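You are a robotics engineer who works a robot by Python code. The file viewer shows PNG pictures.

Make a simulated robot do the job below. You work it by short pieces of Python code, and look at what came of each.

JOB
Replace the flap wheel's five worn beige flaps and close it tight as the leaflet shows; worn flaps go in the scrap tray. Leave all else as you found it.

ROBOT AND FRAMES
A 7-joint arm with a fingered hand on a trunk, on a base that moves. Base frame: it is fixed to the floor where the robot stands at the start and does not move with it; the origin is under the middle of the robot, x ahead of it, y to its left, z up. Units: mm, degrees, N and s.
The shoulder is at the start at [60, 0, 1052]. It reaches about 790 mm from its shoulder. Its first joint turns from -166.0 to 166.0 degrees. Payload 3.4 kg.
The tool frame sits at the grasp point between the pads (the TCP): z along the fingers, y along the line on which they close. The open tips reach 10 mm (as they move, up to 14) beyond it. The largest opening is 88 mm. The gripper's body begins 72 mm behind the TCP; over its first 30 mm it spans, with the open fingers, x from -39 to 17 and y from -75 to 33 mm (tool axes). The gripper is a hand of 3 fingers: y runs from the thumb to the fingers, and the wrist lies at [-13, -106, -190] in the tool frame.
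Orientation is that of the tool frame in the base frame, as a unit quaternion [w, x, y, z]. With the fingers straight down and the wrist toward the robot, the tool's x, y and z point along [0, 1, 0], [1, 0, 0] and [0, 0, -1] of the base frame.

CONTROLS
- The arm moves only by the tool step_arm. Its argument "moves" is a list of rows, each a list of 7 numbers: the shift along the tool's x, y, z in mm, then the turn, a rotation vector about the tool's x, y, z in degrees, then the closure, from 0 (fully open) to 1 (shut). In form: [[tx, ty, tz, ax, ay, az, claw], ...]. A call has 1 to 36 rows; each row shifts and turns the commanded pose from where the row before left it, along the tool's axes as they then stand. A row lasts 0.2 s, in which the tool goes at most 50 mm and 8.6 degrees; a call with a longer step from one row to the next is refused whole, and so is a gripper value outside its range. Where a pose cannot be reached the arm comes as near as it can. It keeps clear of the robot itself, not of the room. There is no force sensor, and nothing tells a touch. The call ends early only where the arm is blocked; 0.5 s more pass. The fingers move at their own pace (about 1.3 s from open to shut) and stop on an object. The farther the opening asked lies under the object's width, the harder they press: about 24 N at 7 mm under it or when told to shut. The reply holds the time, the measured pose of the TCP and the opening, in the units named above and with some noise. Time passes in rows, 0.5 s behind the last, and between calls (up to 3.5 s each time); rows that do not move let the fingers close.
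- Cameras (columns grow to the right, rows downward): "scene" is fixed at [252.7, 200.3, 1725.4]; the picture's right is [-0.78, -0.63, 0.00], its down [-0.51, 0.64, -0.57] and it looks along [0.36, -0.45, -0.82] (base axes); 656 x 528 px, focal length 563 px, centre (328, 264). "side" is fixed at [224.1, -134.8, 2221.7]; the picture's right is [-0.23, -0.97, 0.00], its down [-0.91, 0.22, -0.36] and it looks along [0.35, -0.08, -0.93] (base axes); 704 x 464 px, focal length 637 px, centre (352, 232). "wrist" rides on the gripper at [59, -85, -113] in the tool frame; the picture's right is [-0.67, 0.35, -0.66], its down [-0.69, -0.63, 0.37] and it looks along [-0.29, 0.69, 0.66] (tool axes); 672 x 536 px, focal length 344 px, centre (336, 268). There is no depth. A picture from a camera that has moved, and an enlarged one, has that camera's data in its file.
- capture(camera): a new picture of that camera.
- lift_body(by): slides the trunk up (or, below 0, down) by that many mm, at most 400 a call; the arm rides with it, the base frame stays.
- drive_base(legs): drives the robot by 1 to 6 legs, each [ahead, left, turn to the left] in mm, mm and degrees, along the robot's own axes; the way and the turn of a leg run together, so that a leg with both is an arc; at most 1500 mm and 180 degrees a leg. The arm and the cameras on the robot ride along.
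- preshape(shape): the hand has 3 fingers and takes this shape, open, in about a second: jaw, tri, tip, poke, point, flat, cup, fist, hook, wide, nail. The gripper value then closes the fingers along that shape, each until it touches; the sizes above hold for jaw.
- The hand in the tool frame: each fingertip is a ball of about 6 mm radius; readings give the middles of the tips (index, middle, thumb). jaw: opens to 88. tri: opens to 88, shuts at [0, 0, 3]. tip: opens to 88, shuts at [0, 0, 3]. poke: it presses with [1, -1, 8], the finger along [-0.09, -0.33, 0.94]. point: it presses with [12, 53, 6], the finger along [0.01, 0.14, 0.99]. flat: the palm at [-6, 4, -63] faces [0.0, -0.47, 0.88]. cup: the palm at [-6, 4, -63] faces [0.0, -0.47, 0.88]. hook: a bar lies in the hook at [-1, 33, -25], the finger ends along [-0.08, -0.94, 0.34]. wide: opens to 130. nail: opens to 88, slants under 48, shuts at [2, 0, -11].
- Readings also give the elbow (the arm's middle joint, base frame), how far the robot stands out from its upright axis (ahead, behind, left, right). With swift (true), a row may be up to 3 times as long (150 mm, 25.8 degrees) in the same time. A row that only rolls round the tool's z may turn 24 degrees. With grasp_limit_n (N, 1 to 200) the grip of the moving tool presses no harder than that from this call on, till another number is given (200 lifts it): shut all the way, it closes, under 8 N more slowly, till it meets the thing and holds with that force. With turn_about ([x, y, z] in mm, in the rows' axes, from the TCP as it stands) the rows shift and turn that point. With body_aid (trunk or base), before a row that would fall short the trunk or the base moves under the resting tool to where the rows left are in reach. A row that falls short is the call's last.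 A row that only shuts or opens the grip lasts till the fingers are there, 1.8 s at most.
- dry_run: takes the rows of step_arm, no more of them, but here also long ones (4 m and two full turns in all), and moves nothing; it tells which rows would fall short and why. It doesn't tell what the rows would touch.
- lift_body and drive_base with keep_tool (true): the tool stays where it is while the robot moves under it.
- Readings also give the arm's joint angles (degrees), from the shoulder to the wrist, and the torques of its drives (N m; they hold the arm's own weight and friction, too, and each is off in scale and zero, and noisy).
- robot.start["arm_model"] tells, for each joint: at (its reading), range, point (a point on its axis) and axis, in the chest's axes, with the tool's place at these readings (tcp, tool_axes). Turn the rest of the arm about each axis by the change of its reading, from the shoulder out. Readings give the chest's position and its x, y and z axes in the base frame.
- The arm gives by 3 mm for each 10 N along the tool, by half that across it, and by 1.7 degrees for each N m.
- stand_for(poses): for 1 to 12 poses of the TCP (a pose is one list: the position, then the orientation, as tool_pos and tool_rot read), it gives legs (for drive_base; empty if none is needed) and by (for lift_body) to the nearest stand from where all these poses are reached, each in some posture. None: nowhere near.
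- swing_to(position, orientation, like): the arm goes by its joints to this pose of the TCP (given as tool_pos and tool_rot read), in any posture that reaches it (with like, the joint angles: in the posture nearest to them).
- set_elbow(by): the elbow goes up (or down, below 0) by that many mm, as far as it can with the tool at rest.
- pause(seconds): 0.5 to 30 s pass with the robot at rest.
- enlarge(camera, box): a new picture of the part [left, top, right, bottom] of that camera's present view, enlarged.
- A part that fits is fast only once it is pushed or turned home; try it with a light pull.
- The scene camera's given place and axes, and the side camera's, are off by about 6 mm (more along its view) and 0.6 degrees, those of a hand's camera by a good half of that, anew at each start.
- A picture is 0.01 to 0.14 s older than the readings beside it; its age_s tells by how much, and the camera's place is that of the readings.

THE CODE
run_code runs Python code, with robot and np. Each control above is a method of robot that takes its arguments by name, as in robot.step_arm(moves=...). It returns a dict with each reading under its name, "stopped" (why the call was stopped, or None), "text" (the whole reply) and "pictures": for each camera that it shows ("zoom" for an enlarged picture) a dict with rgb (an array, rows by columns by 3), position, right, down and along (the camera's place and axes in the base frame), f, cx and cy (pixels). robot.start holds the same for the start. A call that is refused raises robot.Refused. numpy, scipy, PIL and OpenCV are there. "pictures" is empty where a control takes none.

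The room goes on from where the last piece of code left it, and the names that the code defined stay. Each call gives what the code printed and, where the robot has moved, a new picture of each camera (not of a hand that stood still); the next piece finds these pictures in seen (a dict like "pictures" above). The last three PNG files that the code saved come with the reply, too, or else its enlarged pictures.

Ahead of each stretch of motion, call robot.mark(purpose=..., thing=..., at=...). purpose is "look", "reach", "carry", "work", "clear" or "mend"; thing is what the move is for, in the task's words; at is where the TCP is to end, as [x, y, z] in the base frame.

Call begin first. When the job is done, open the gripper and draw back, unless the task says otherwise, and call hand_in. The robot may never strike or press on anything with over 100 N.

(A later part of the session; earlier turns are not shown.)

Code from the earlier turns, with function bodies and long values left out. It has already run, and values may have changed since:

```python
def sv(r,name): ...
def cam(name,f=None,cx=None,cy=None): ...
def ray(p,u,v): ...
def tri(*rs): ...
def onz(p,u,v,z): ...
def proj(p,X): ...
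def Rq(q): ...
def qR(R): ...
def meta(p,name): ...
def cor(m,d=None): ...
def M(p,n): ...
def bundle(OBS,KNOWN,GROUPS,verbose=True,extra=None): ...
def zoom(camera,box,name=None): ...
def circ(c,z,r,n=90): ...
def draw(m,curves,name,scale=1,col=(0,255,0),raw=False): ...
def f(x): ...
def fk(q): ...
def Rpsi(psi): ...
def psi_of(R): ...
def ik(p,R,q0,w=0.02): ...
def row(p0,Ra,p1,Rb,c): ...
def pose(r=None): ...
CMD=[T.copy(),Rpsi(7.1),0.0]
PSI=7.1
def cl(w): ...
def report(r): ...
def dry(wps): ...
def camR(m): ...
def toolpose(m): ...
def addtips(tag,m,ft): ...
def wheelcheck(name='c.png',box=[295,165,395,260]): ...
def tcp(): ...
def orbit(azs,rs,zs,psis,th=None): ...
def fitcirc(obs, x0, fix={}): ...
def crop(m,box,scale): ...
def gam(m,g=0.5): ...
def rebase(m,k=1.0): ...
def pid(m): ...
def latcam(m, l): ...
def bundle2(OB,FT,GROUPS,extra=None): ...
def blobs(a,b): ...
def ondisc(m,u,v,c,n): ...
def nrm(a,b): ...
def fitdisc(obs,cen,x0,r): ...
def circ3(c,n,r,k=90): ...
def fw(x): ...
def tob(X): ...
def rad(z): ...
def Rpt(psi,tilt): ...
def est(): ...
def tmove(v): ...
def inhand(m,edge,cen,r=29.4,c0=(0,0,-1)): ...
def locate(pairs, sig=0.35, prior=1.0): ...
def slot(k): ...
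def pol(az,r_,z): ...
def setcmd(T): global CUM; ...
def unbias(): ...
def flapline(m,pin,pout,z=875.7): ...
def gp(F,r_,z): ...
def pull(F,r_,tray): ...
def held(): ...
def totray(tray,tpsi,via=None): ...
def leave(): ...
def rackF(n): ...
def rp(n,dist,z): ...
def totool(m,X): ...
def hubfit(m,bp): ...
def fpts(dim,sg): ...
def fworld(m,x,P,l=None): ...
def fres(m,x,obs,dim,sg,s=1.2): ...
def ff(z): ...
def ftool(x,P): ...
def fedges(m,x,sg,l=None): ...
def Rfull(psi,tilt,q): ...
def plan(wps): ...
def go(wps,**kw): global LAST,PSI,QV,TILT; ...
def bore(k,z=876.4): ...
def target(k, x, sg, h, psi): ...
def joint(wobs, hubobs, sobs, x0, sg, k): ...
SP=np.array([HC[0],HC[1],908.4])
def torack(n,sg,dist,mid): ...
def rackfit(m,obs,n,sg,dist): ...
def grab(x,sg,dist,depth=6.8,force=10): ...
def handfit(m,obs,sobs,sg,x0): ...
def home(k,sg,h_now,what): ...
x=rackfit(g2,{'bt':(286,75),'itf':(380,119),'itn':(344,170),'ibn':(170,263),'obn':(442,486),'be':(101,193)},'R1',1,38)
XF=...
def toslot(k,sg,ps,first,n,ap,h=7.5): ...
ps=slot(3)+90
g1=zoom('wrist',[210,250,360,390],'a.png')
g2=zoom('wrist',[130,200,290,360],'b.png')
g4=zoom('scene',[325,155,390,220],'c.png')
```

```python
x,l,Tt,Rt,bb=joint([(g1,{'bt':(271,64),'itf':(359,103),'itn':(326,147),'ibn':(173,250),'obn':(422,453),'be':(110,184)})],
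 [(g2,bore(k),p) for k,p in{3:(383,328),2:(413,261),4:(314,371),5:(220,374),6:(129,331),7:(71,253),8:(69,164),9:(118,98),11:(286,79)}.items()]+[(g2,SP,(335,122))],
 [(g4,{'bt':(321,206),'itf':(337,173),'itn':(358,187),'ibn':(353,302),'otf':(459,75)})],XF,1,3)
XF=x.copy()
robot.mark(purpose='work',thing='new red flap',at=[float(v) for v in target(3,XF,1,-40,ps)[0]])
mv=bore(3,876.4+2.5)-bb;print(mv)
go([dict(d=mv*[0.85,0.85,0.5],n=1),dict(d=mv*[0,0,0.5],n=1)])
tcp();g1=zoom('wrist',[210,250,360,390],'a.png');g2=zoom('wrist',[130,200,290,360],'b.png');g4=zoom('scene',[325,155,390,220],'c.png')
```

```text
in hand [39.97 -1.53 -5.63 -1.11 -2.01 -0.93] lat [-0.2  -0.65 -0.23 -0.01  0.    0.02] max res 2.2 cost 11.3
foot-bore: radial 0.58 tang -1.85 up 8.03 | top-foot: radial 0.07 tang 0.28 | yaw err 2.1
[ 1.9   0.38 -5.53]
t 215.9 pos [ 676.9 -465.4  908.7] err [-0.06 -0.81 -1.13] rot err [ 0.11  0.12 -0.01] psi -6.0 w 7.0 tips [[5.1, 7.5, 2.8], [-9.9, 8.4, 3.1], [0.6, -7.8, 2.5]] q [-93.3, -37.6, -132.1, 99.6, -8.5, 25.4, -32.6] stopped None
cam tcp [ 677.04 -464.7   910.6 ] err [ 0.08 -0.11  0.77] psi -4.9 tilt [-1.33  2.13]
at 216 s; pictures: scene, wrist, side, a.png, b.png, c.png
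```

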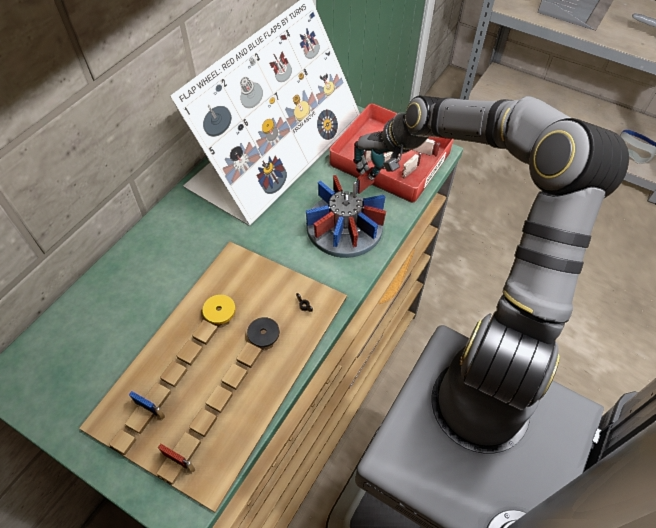

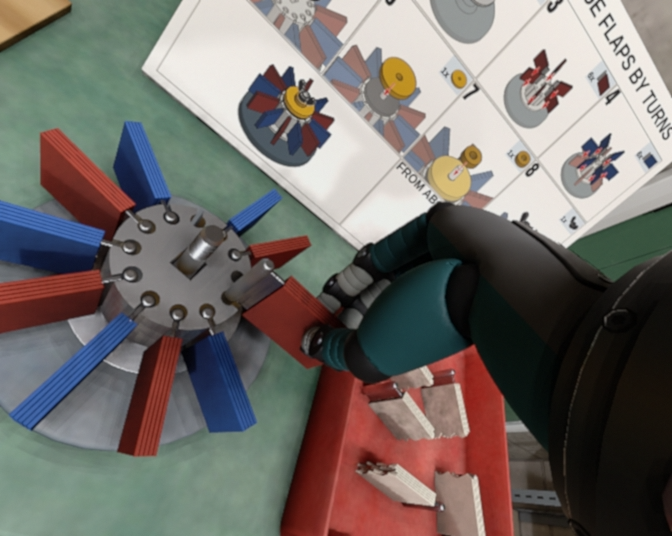

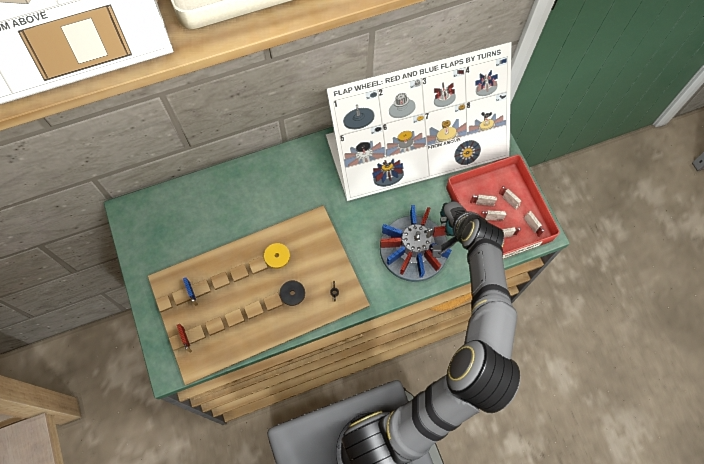

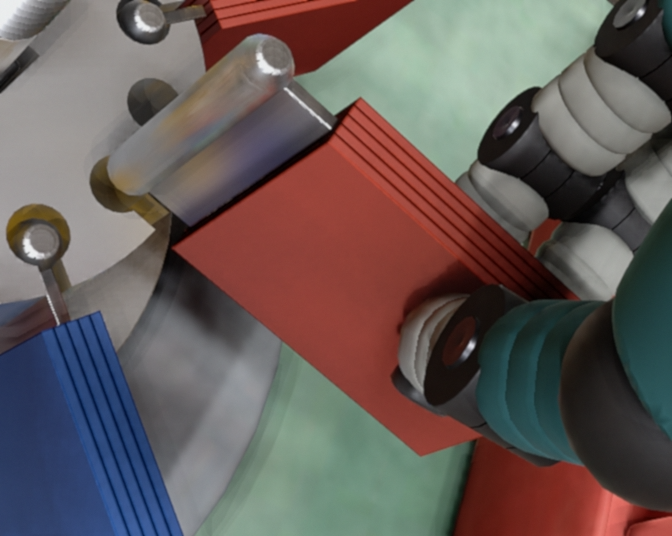

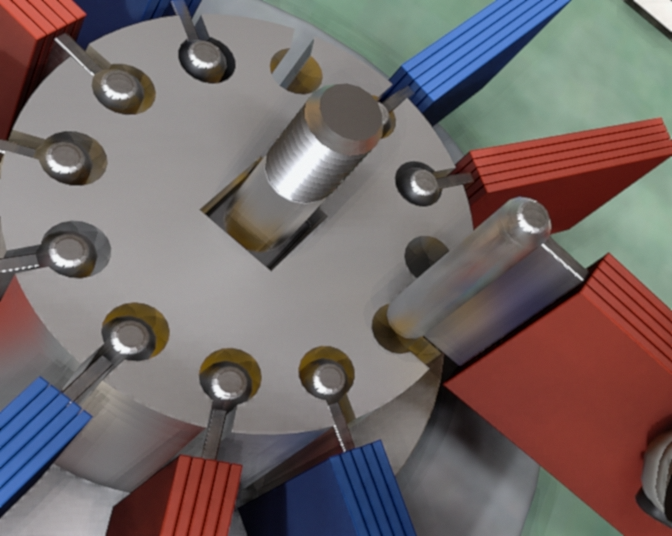

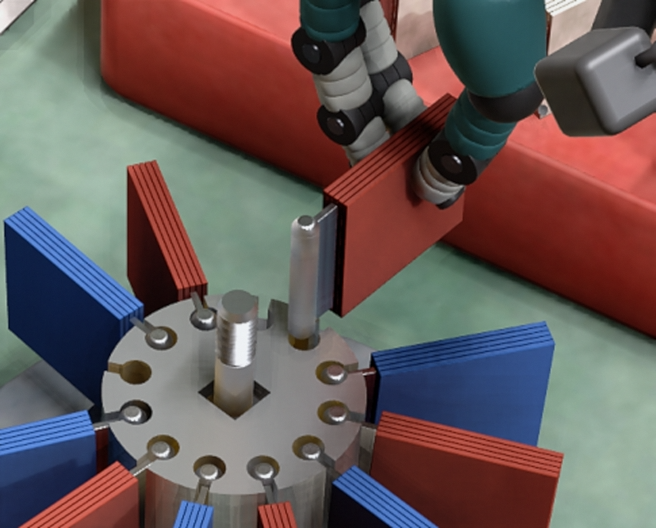

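```python
x,l,Tt,Rt,bb=joint([(g1,{'bt':(274,56),'itf':(361,97),'itn':(327,141),'ibn':(171,247),'obn':(421,457),'be':(111,180)})],
 [(g2,bore(k),p) for k,p in{4:(326,373),5:(230,375),6:(136,330),7:(75,249),8:(73,157),9:(124,88),11:(296,71)}.items()]+[(g2,SP,(351,112))],
 [(g4,{'bt':(306,220),'itf':(323,191),'itn':(345,205),'ibn':(341,317),'otf':(447,93)})],XF,1,3)
XF=x.copy();mv=bore(3)-bb;print(mv)
assert np.linalg.norm(mv[:2])<1.6
go([dict(d=[0.7*mv[0],0.7*mv[1],-1],n=1),dict(d=[0,0,mv[2]-5],n=3)])
tcp();g1=zoom('wrist',[210,250,360,390],'a.png');g4=zoom('scene',[325,155,390,220],'c.png')
```

```text
in hand [40.35 -0.91 -6.09 -0.47 -2.1   0.24] lat [ 0.36  0.26 -1.11 -0.   -0.01  0.05] max res 2.5 cost 12.2
foot-bore: radial -0.72 tang 0.62 up 1.39 | top-foot: radial -0.09 tang 0.71 | yaw err 1.0
[-0.7  -0.65 -1.39]
t 217.1 pos [ 676.5 -464.3  902. ] err [ 0.03  0.75 -0.44] rot err [ 0.03  0.2  -0.01] psi -6.0 w 7.2 tips [[5.1, 7.5, 2.8], [-9.9, 8.4, 3.1], [0.6, -7.8, 2.5]] q [-93.7, -38.4, -132.6, 99.9, -9.0, 24.4, -32.6] stopped None
cam tcp [ 677.13 -464.81  902.23] err [ 0.66  0.24 -0.2 ] psi -4.98 tilt [-1.34  2.18]
at 217 s; pictures: scene, wrist, side, a.png, c.png
```

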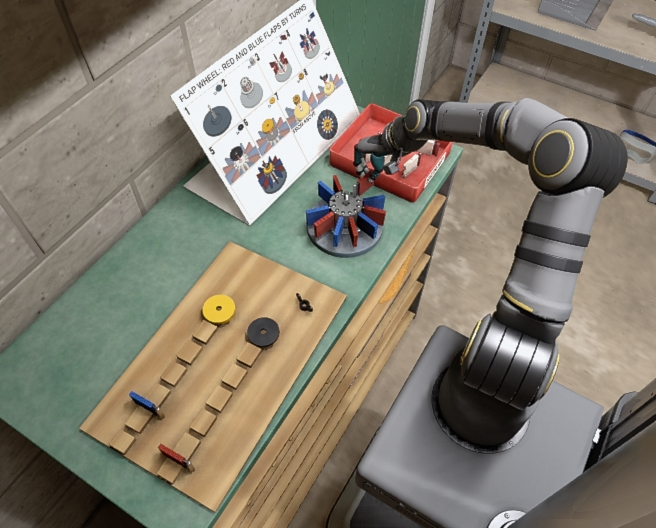

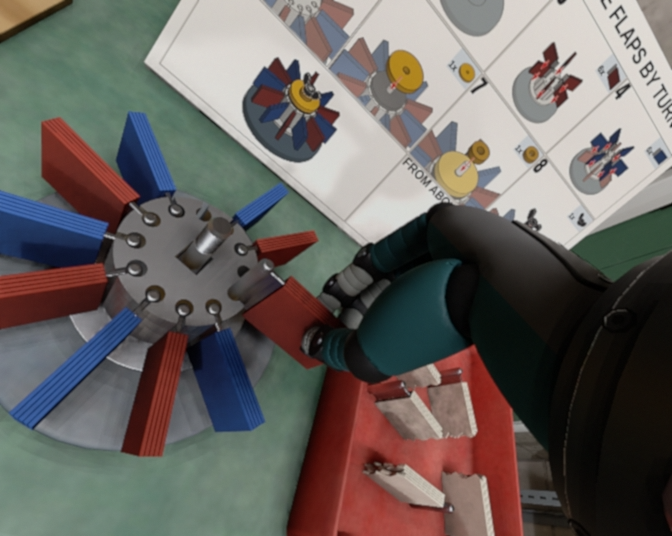

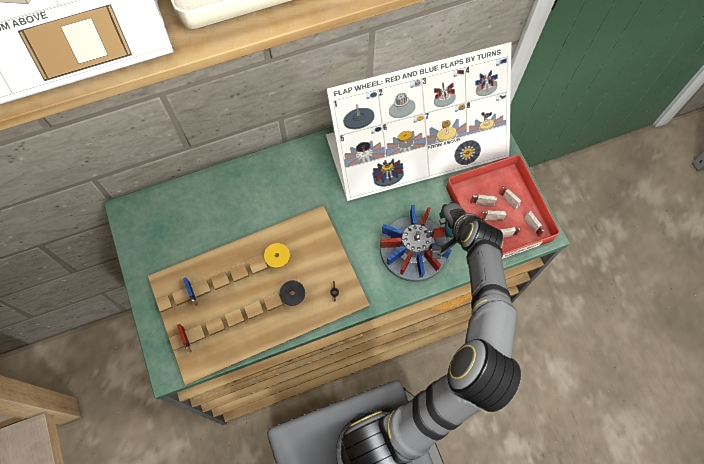

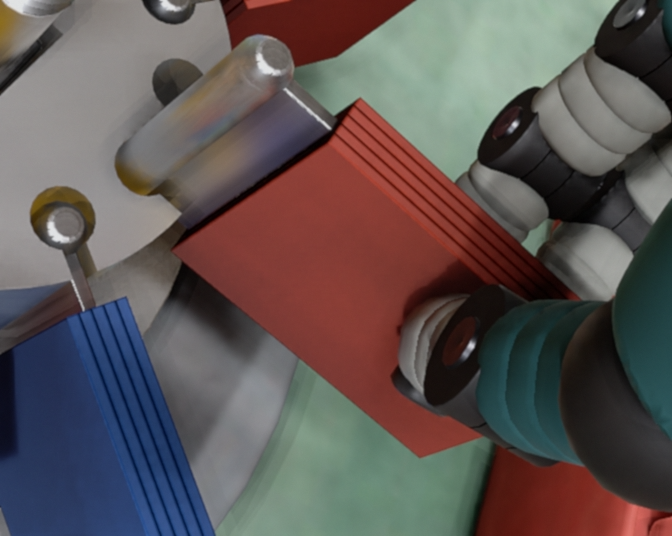

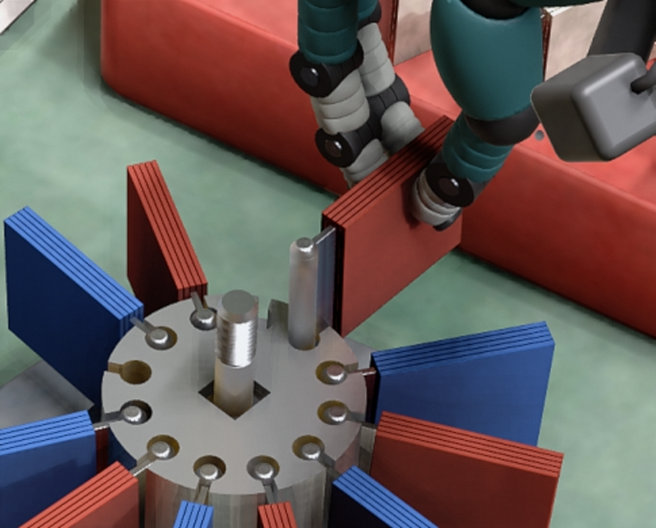

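```python
home(3,1,-6.2,'new red flap')
def rackpath(n,sg,dist,mid,z=894):
    psi=rackF(n)[2]+90*sg
    p1=rp(n,dist,z);v=CMD[0]-p1;v[2]=0;v/=np.linalg.norm(v)
    return mid+[dict(p=p1+30*v,psi=psi,q=[0,0,0],c=cl(18),v=42),dict(p=rp(n,dist,876),n=1),dict(p=rp(n,dist,861),n=2)]
unbias()
w=rackpath('R2',-1,44,[dict(d=[-6,6,22],psi=-10,q=[0,0,0],n=1),dict(p=[660,-425,930],psi=-16,n=1)])
dry(w+[dict(d=[0,0,-20])])
hubS=zoom('scene',[315,168,385,238],'c.png')
```

```text
t 218.5 pos [ 676.7 -464.1  868.3] err [0.23 0.95 0.26] rot err [ 0.11  0.12 -0.01] psi -6.0 w 7.3 tips [[5.0, 6.6, 3.2], [-9.9, 8.4, 3.1], [0.4, -8.5, 1.5]] q [-95.8, -42.7, -135.3, 100.3, -11.3, 20.0, -32.6] stopped None
t 220.3 pos [ 677.1 -463.8  890.8] err [ 0.63  1.25 -1.24] rot err [ 0.11  0.12 -0.1 ] psi -6.0 w 16.5 tips [[5.5, 12.6, 2.2], [-9.4, 12.8, 2.9], [-0.6, -14.1, 1.9]] q [-94.3, -39.9, -133.2, 99.9, -10.5, 23.0, -31.9] stopped None
20 would fall short: row 14, 15, 16, 17 (row 14: joint 1, 6 at its end (1 is at the shoulder); short by 31.0 mm and 3.0 degrees; another posture of the arm reaches the last pose; with body_aid the robot looks for a place from which the rows are in reach)
fingertips at the last pose, as now bent (base frame): [[613.0, 139.0, 836.0], [600.0, 136.0, 836.0], [604.0, 165.0, 837.0]]
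at 220 s; pictures: scene, wrist, side, a.png, c.png
```

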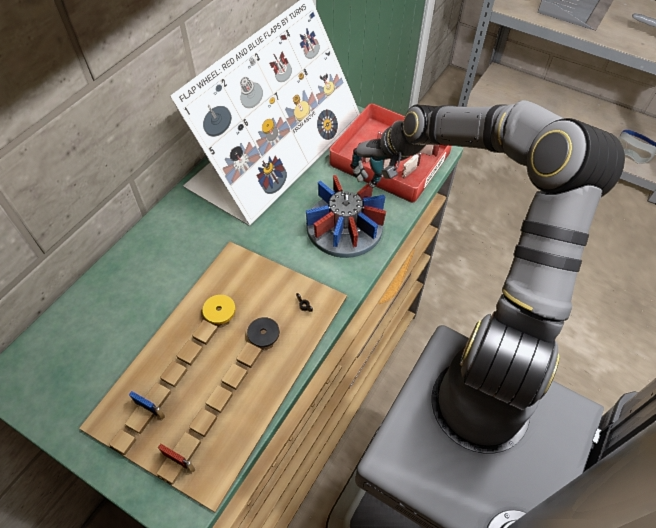

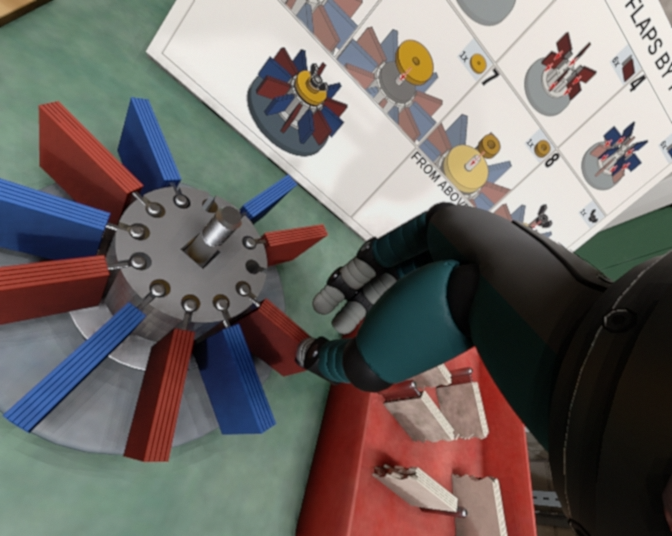

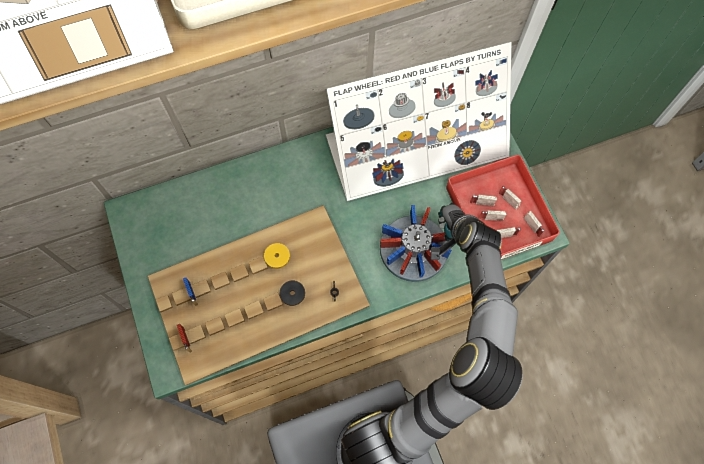

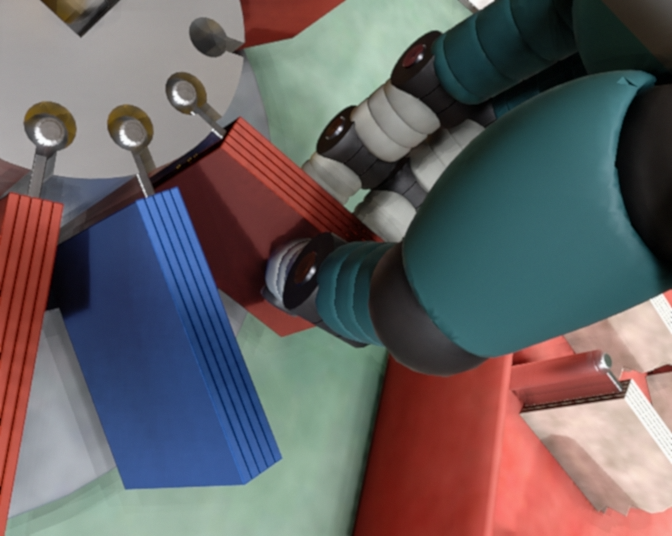

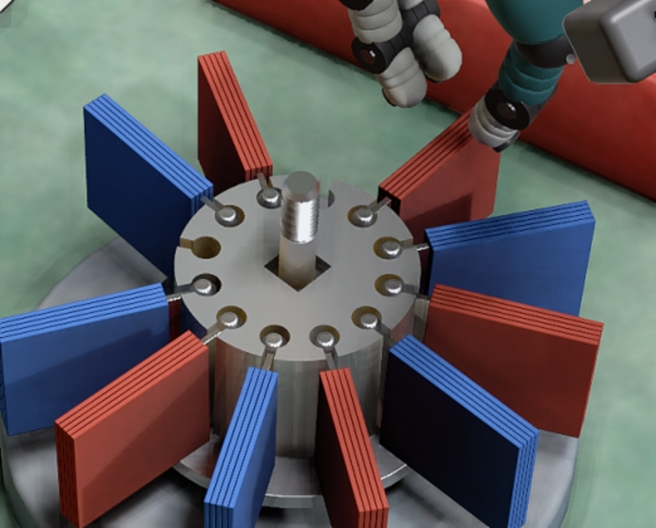

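```python
cands={}
for vx,vz,vp in[(620,940,-25),(590,950,-25),(570,960,-20),(600,930,-10),(560,940,-10),(620,980,-25),(590,990,-20)]:
    w=rackpath('R2',-1,44,[dict(d=[-8,6,22],psi=-8,q=[0,0,0],n=1),dict(p=[vx+10,-330,vz],psi=vp),dict(p=[vx,-200,vz],psi=vp-8)])
    cands[(vx,vz,vp)]=w
    rows,_=plan(w+[dict(d=[0,0,-20])]);print((vx,vz,vp),len(rows),robot.dry_run(moves=rows)['text'].split('\n')[0][:150])
```

```text
(620, 940, -25) 21 every row is in reach
(590, 950, -25) 21 every row is in reach
(570, 960, -20) 22 would fall short: row 9 (row 9: joint 4 at its end (1 is at the shoulder); short by 12.0 mm and 1.0 degrees; another posture of the arm reaches the la
(600, 930, -10) 21 every row is in reach
(560, 940, -10) 22 would fall short: row 8, 9, 10, 11, 12, 13, 14, 15, 16, 17, 18, 19, 20, 22 (row 8: joint 4 at its end (1 is at the shoulder); short by 35.0 mm and 2.0
(620, 980, -25) 21 every row is in reach
(590, 990, -20) 22 every row is in reach
at 220 s; pictures: scene, wrist, side
```

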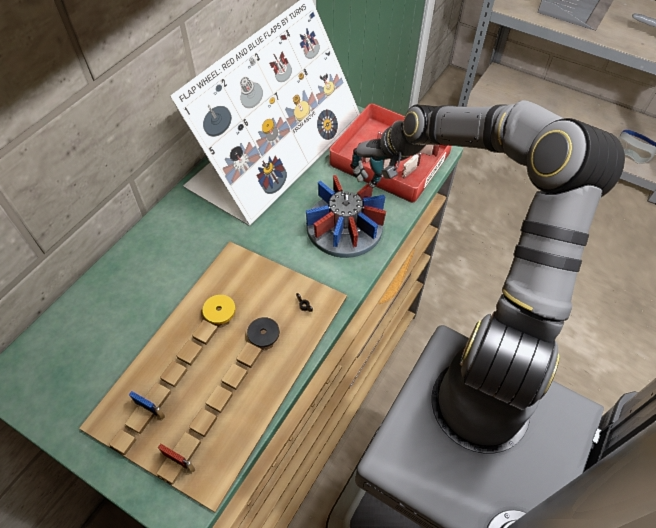

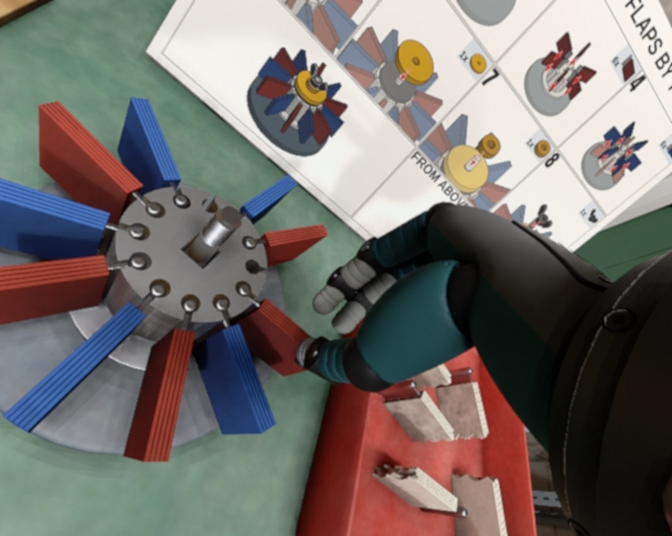

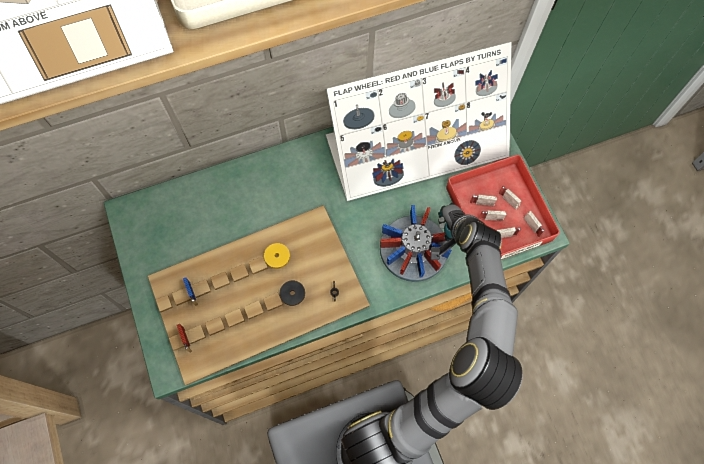

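```python
robot.mark(purpose='reach',thing='new red flap',at=[float(v) for v in rp('R2',44,841)])
go(cands[(620,940,-25)]);tcp()
g1=zoom('wrist',[230,280,380,420],'a.png');hubD=zoom('side',[398,220,434,256],'b.png')
```

```text
t 225.8 pos [605.  150.  857.6] err [-1.21 -0.98 -3.4 ] rot err [0.1  0.12 0.31] psi -79.6 w 18.0 tips [[4.7, 15.2, 2.9], [-9.4, 14.5, 2.9], [-0.4, -16.6, 2.7]] q [-70.8, 73.6, -55.4, 51.6, 21.9, 92.9, 119.1] stopped None
cam tcp [603.05 151.64 858.38] err [-3.16  0.66 -2.62] psi -79.42 tilt [-0.18 -0.09]
at 226 s; pictures: scene, wrist, side, a.png, b.png
```

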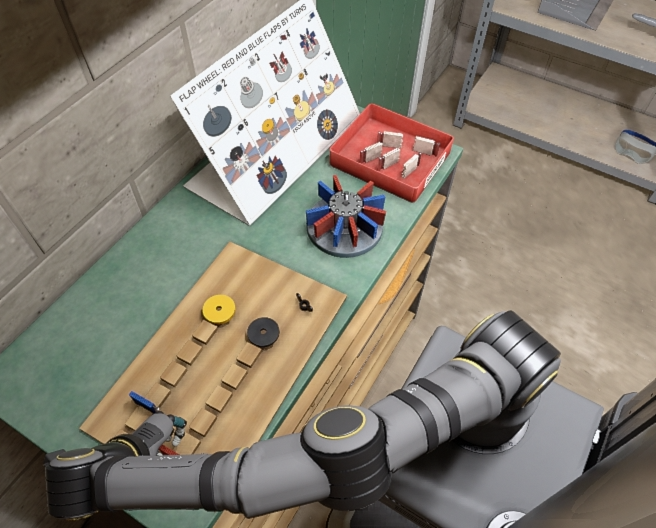

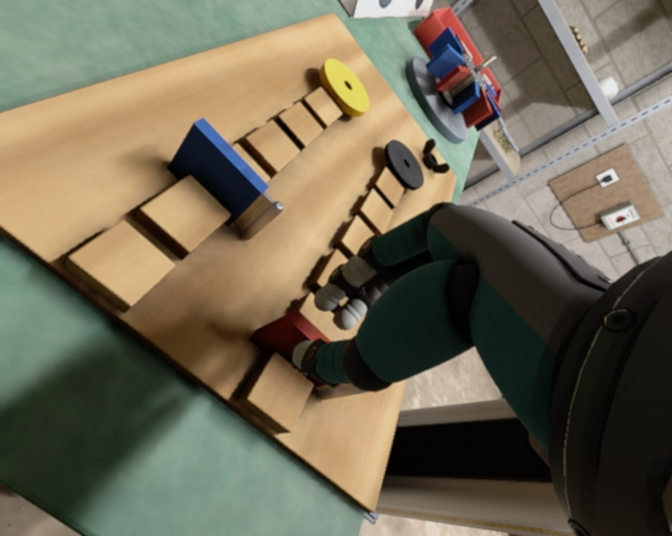

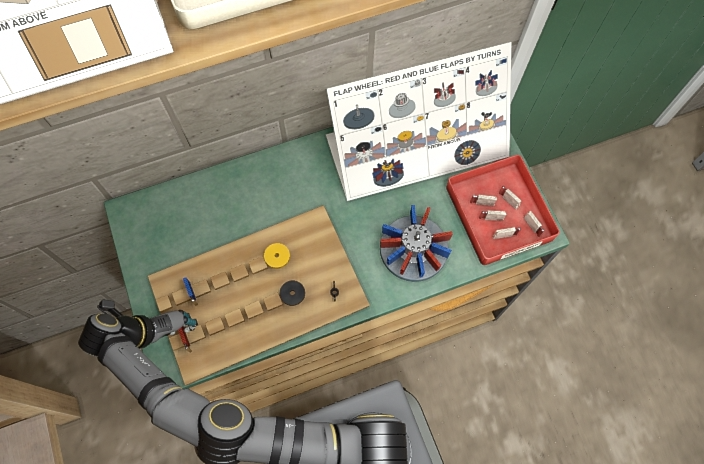

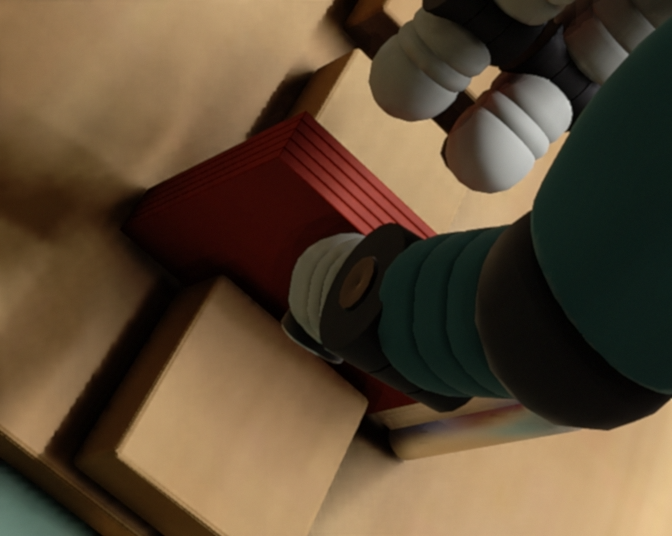

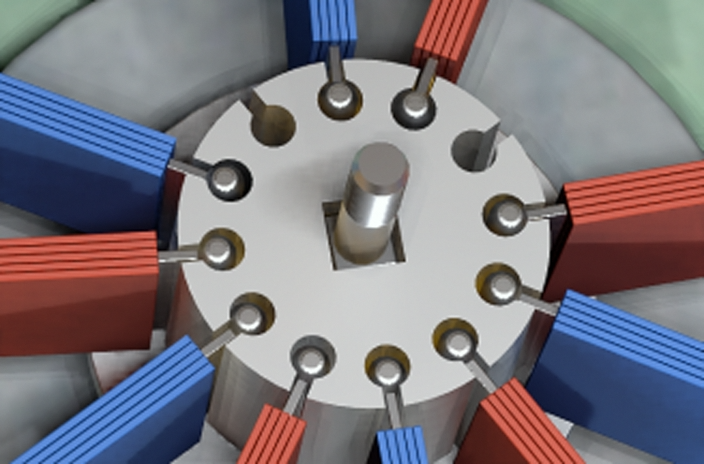

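```python
x=rackfit(g1,{'otf':(306,112),'otn':(281,153),'obn':(121,228),'be':(389,443)},'R2',-1,44)
grab(x,-1,44)
robot.mark(purpose='carry',thing='new red flap',at=[float(v) for v in pol(slot(11),69.5,870)])
go([dict(d=[0,0,8],n=1),dict(d=[0,0,40],n=2)])
tcp();g2=zoom('wrist',[240,270,420,420],'b.png');g4=zoom('side',[155,305,215,365],'c.png')
```

```text
prior [-41.71   0.16   9.77   0.     0.     0.  ] fit [-42.9   -0.61   9.52   0.18   0.08   0.67] 0.8
move [ 1.1   0.31 16.25]
t 227.9 pos [606.8 150.5 842. ] err [-0.54 -0.38 -2.75] rot err [0.1  0.12 0.31] psi -79.6 w 4.7 tips [[5.2, 8.3, 2.7], [-8.7, 9.3, 3.0], [0.1, -6.4, 1.6]] q [-70.0, 75.4, -54.6, 50.5, 22.4, 92.0, 119.8] stopped None
t 229.1 pos [608.1 149.4 889.5] err [ 0.76 -1.48 -3.25] rot err [0.1  0.12 0.31] psi -79.6 w 2.7 tips [[5.2, 8.3, 2.7], [-8.7, 9.3, 3.0], [-0.2, -6.6, 2.9]] q [-70.3, 70.5, -56.0, 50.6, 20.1, 96.0, 117.7] stopped None
cam tcp [607.05 150.22 890.4 ] err [-0.3  -0.66 -2.34] psi -79.46 tilt [ 0.   -0.06]
at 229 s; pictures: scene, wrist, side, b.png, c.png
```

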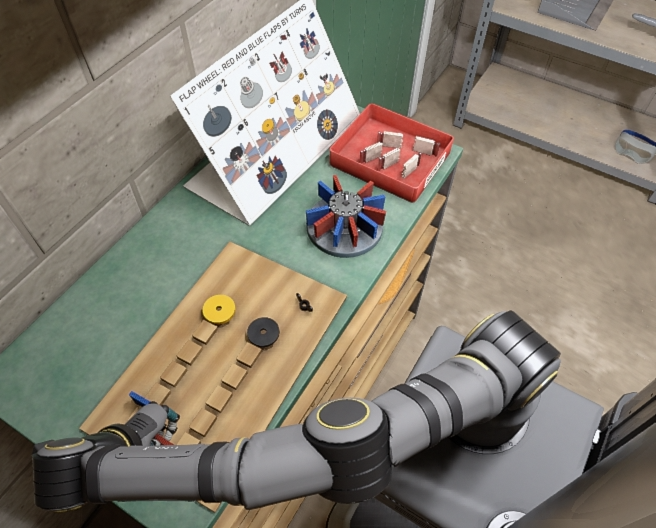

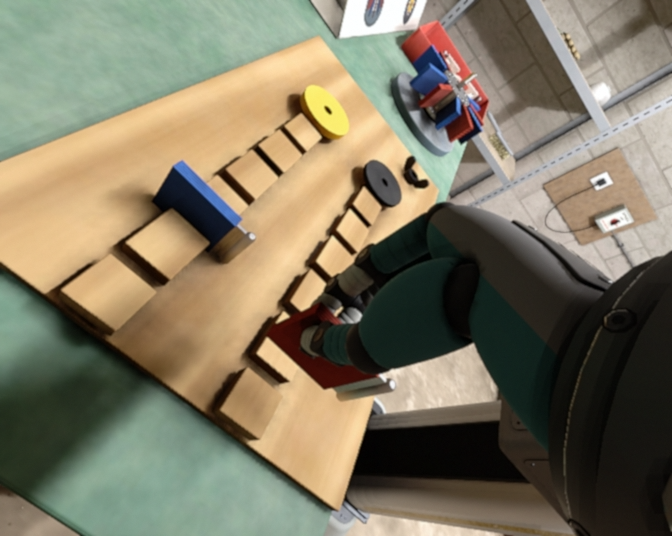

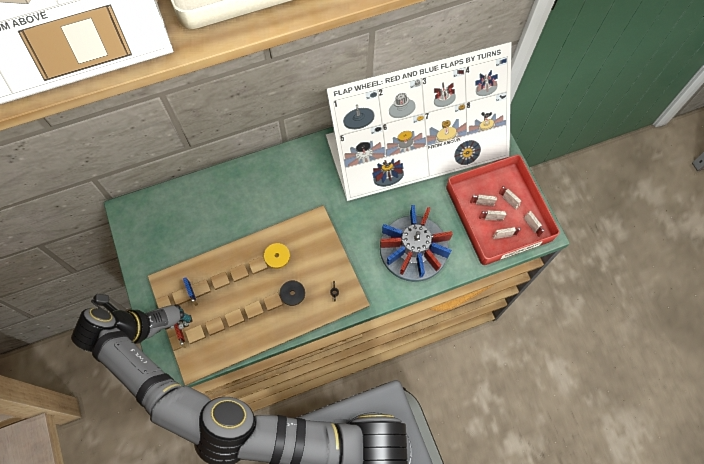

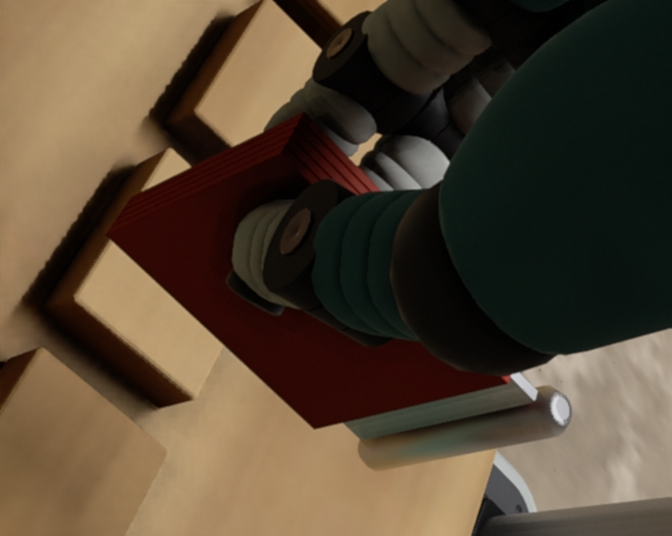

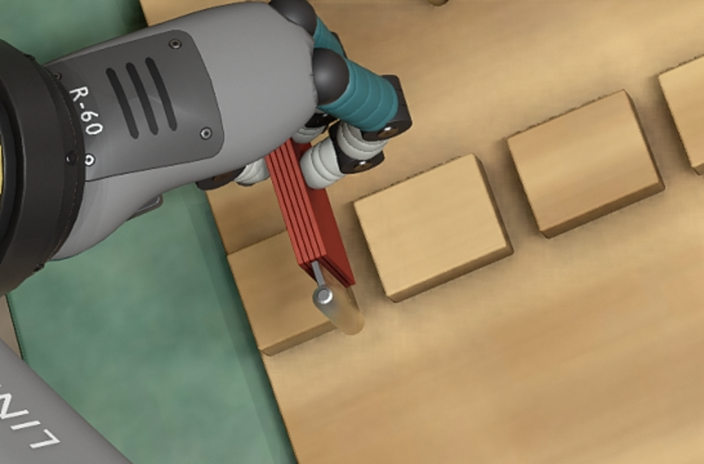

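```python
XF=handfit(g2,{'otf':(303,112),'otn':(280,152),'obn':(106,235),'ibn':(315,429),'itn':(507,383),'bt':(561,409),'be':(358,454)},[(g4,{'bt':(324,296),'itn':(299,265),'itf':(326,256)})],-1,np.array([-44,0,-6.3,0,0,0.]))
ps=slot(11)+360-90;print(ps)
toslot(11,-1,ps,[dict(p=[612,128,906],psi=-79,n=1)],11,(6,45,0),h=8.5)
g1=zoom('wrist',[240,270,420,420],'a.png');g2=zoom('wrist',[305,350,425,470],'b.png');g4=zoom('side',[385,205,440,260],'c.png')
```

```text
in hand [-45.07  -1.02  -5.24   2.04   0.46   1.97   0.24  -0.67  -0.09] 1.0
-66.05000000000001
18 every row is in reach
fingertips at the last pose, as now bent (base frame): [[753.0, -378.0, 915.0], [741.0, -384.0, 915.0], [742.0, -366.0, 914.0]]
t 233.8 pos [ 745.6 -372.1  917.7] err [ 0.43 -0.63 -0.84] rot err [-0.39 -0.24 -0.01] psi -66.1 w 2.7 tips [[4.2, 9.1, 2.5], [-8.7, 9.3, 3.0], [-0.6, -6.6, 3.1]] q [-24.8, 45.3, -57.2, 96.2, 8.6, 30.8, 50.0] stopped None
cam tcp [ 744.9  -371.05  917.31] err [-0.27  0.42 -1.23] psi -64.13 tilt [ 0.58 -2.34]
at 234 s; pictures: scene, wrist, side, a.png, b.png, c.png
```

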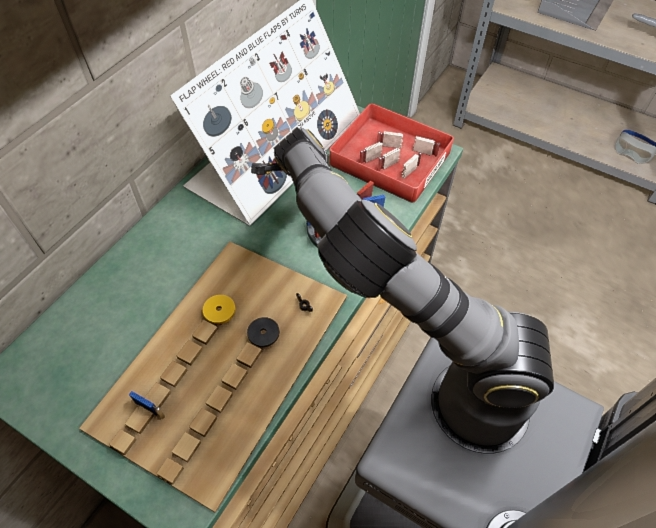

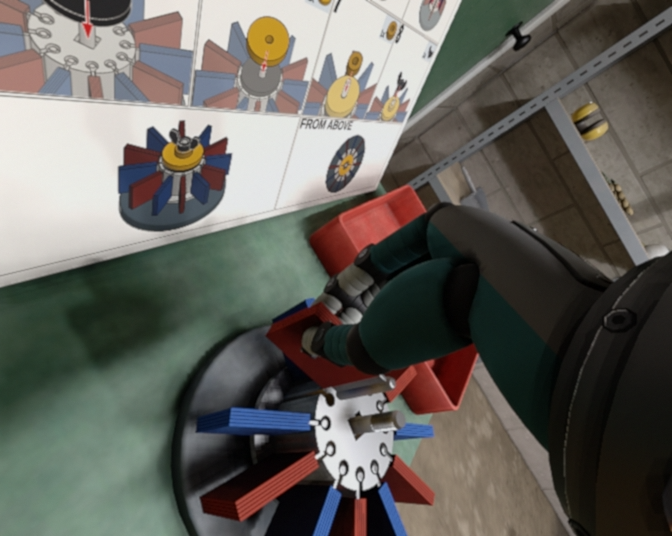

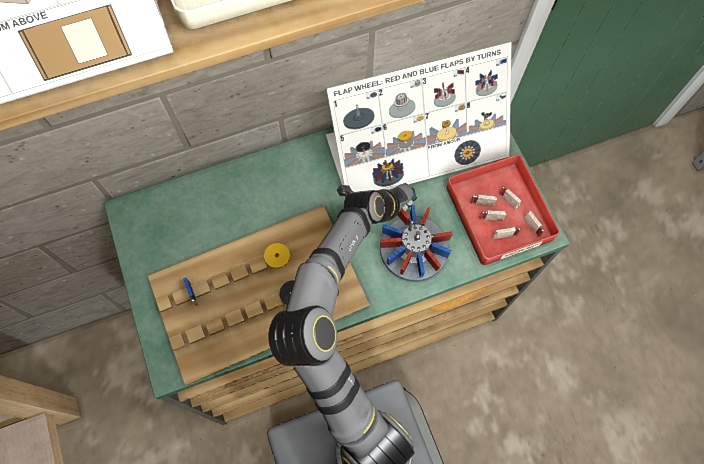

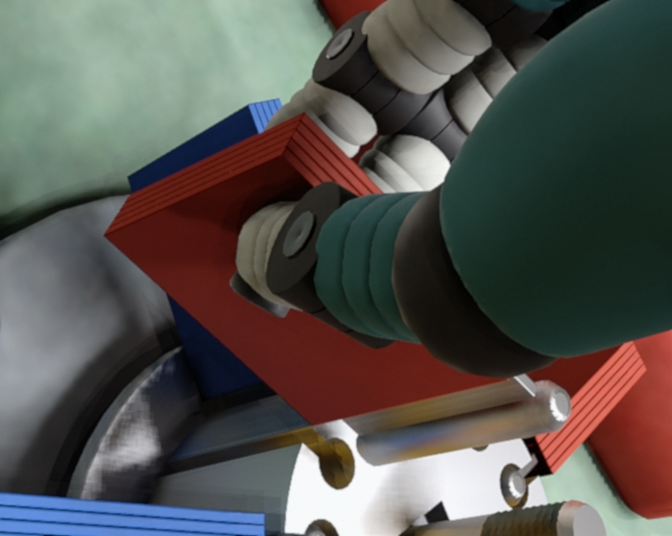

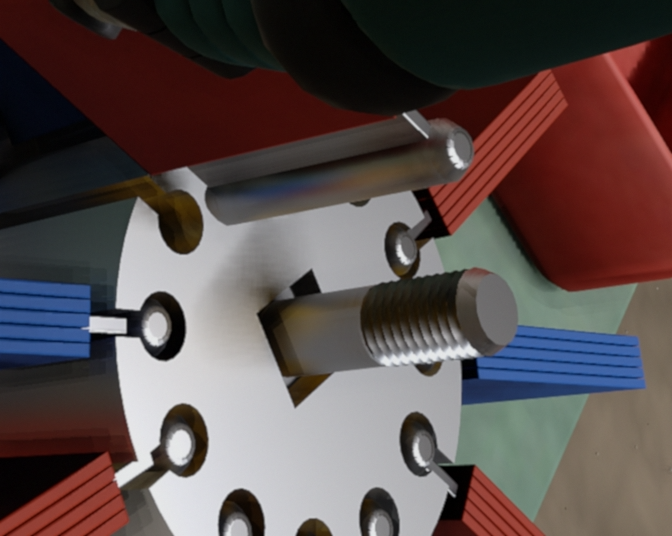

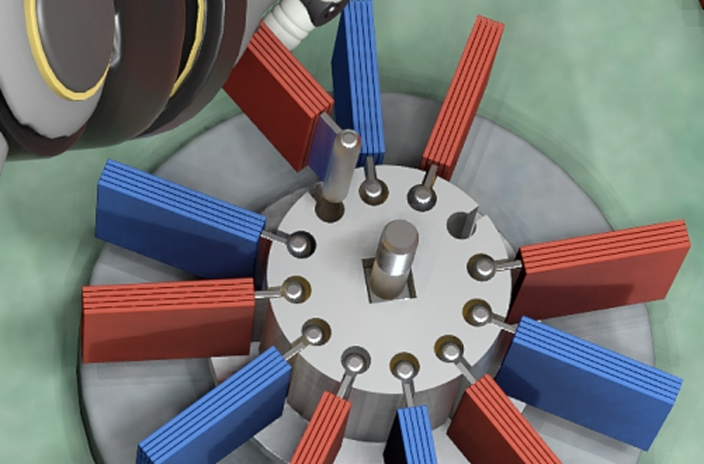

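```python
x,l,Tt,Rt,bb=joint([(g1,{'otf':(304,112),'otn':(281,152),'obn':(104,235),'ibn':(313,425),'itn':(506,378),'bt':(560,404),'be':(356,448)})],
 [(g2,bore(k),p) for k,p in{11:(181,222),10:(162,326),9:(184,441),3:(403,250),5:(419,443)}.items()]+[(g2,SP,(496,310))],
 [(g4,{'bt':(348,139),'itn':(314,118),'itf':(335,102),'ibn':(299,174)})],XF,-1,11)
XF=x.copy()
robot.mark(purpose='work',thing='new red flap',at=[float(v) for v in target(11,XF,-1,-40,ps)[0]])
mv=bore(11,876.4+2.8)-bb;print(mv)
go([dict(d=mv*[0.8,0.8,0.5],n=1),dict(d=mv*[0,0,0.5],n=1)])
tcp();g1=zoom('wrist',[240,270,420,420],'a.png');g2=zoom('wrist',[305,350,425,470],'b.png');g4=zoom('side',[385,205,440,260],'c.png')
```

```text
in hand [-45.27   0.18  -4.41   2.45   1.08   0.99] lat [ 0.62 -1.04 -0.09  0.    0.01  0.01] max res 1.3 cost 5.0
foot-bore: radial 0.30 tang -1.82 up 6.40 | top-foot: radial -0.40 tang -0.08 | yaw err 0.9
[-1.02  1.54 -3.6 ]
t 234.4 pos [ 744.5 -371.1  912.9] err [ 0.14 -0.86 -2.04] rot err [-0.39 -0.24 -0.01] psi -66.1 w 2.7 tips [[4.2, 9.1, 2.5], [-8.7, 9.3, 3.0], [-0.6, -6.6, 3.1]] q [-25.0, 45.5, -57.1, 96.5, 8.7, 30.5, 50.2] stopped None
cam tcp [ 746.13 -369.28  914.02] err [ 1.77  0.96 -0.92] psi -64.01 tilt [ 0.53 -2.33]
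at 234 s; pictures: scene, wrist, side, a.png, b.png, c.png
```

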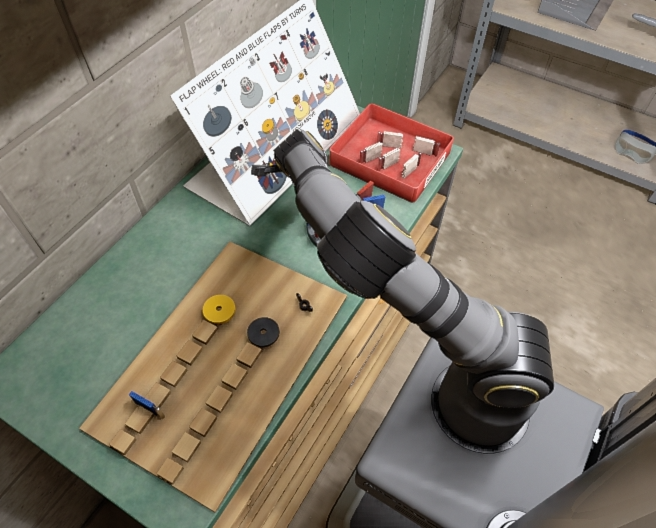

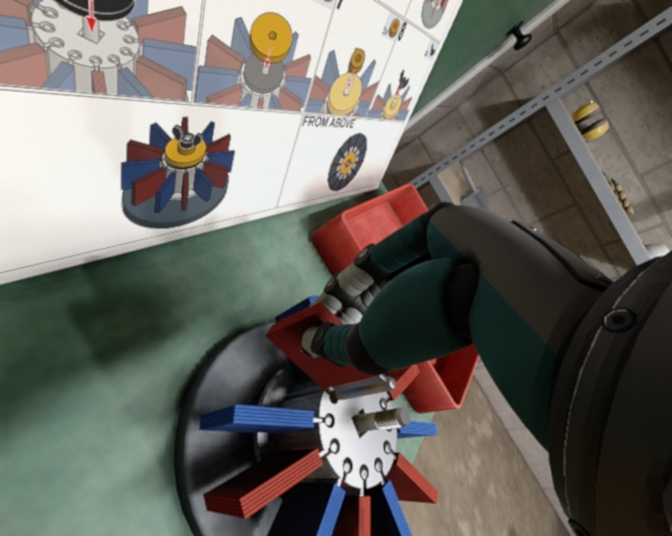

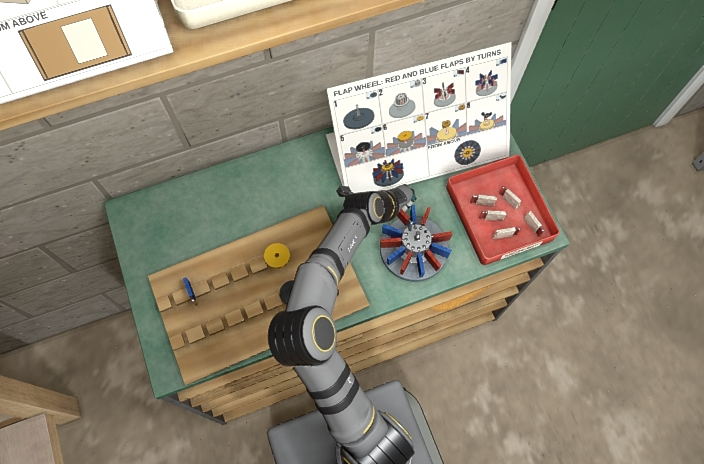

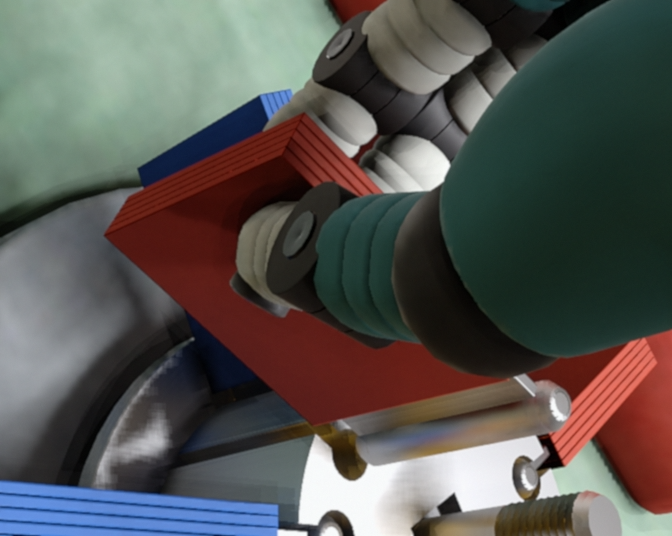

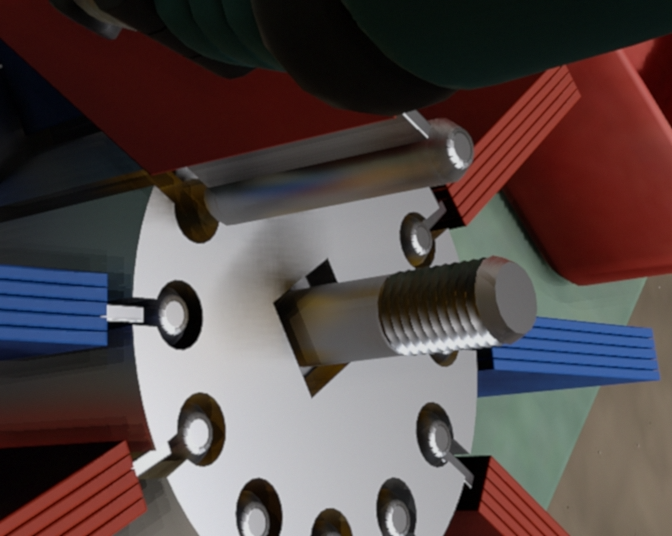

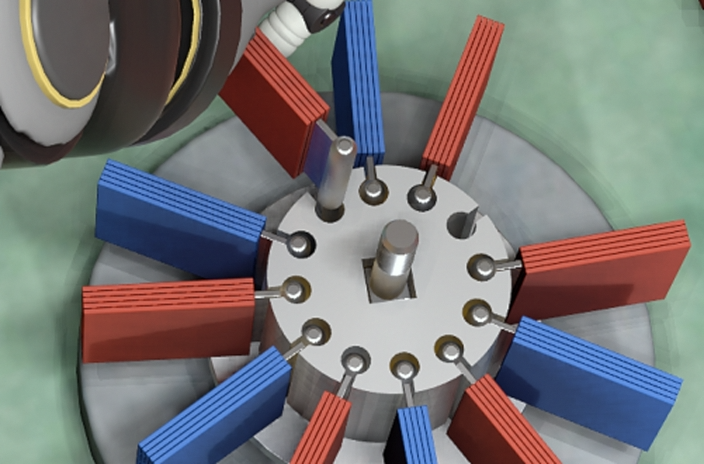

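```python
x,l,Tt,Rt,bb=joint([(g1,{'otf':(304,112),'otn':(281,152),'obn':(104,235),'ibn':(313,425),'itn':(506,378),'bt':(560,404),'be':(356,448)})],
 [(g2,bore(k),p) for k,p in{11:(197,211),10:(179,315),9:(202,429),3:(418,240),5:(435,435),8:(259,515)}.items()]+[(g2,SP,(515,300))],
 [(g4,{'bt':(344,146),'itn':(310,124),'itf':(330,108),'ibn':(295,179)})],XF,-1,11)
XF=x.copy();mv=bore(11)-bb;print(mv)
assert np.linalg.norm(mv[:2])<1.6
go([dict(d=[0.8*mv[0],0.8*mv[1],-1],n=1),dict(d=[0,0,mv[2]-5],n=3)])
tcp();g1=zoom('wrist',[240,270,420,420],'a.png');g4=zoom('side',[385,205,440,260],'c.png')
```

```text
in hand [-45.3    0.23  -4.36   2.46   1.1    0.97] lat [-1.08 -1.65  0.51 -0.01  0.07  0.01] max res 1.5 cost 5.2
foot-bore: radial 0.28 tang -0.67 up 3.74 | top-foot: radial -0.35 tang -0.11 | yaw err 1.1
[-0.52  0.5  -3.74]
t 235.6 pos [ 745.2 -368.7  904.9] err [ 1.26  1.13 -0.29] rot err [-0.42 -0.13  0.1 ] psi -66.1 w 3.6 tips [[4.5, 7.3, 3.6], [-8.7, 9.3, 3.0], [0.1, -7.2, 2.1]] q [-24.7, 46.5, -56.4, 96.9, 9.1, 29.3, 50.7] stopped None
cam tcp [ 744.53 -371.08  904.41] err [ 0.59 -1.24 -0.78] psi -63.98 tilt [ 0.51 -2.44]
at 236 s; pictures: scene, wrist, side, a.png, c.png
```

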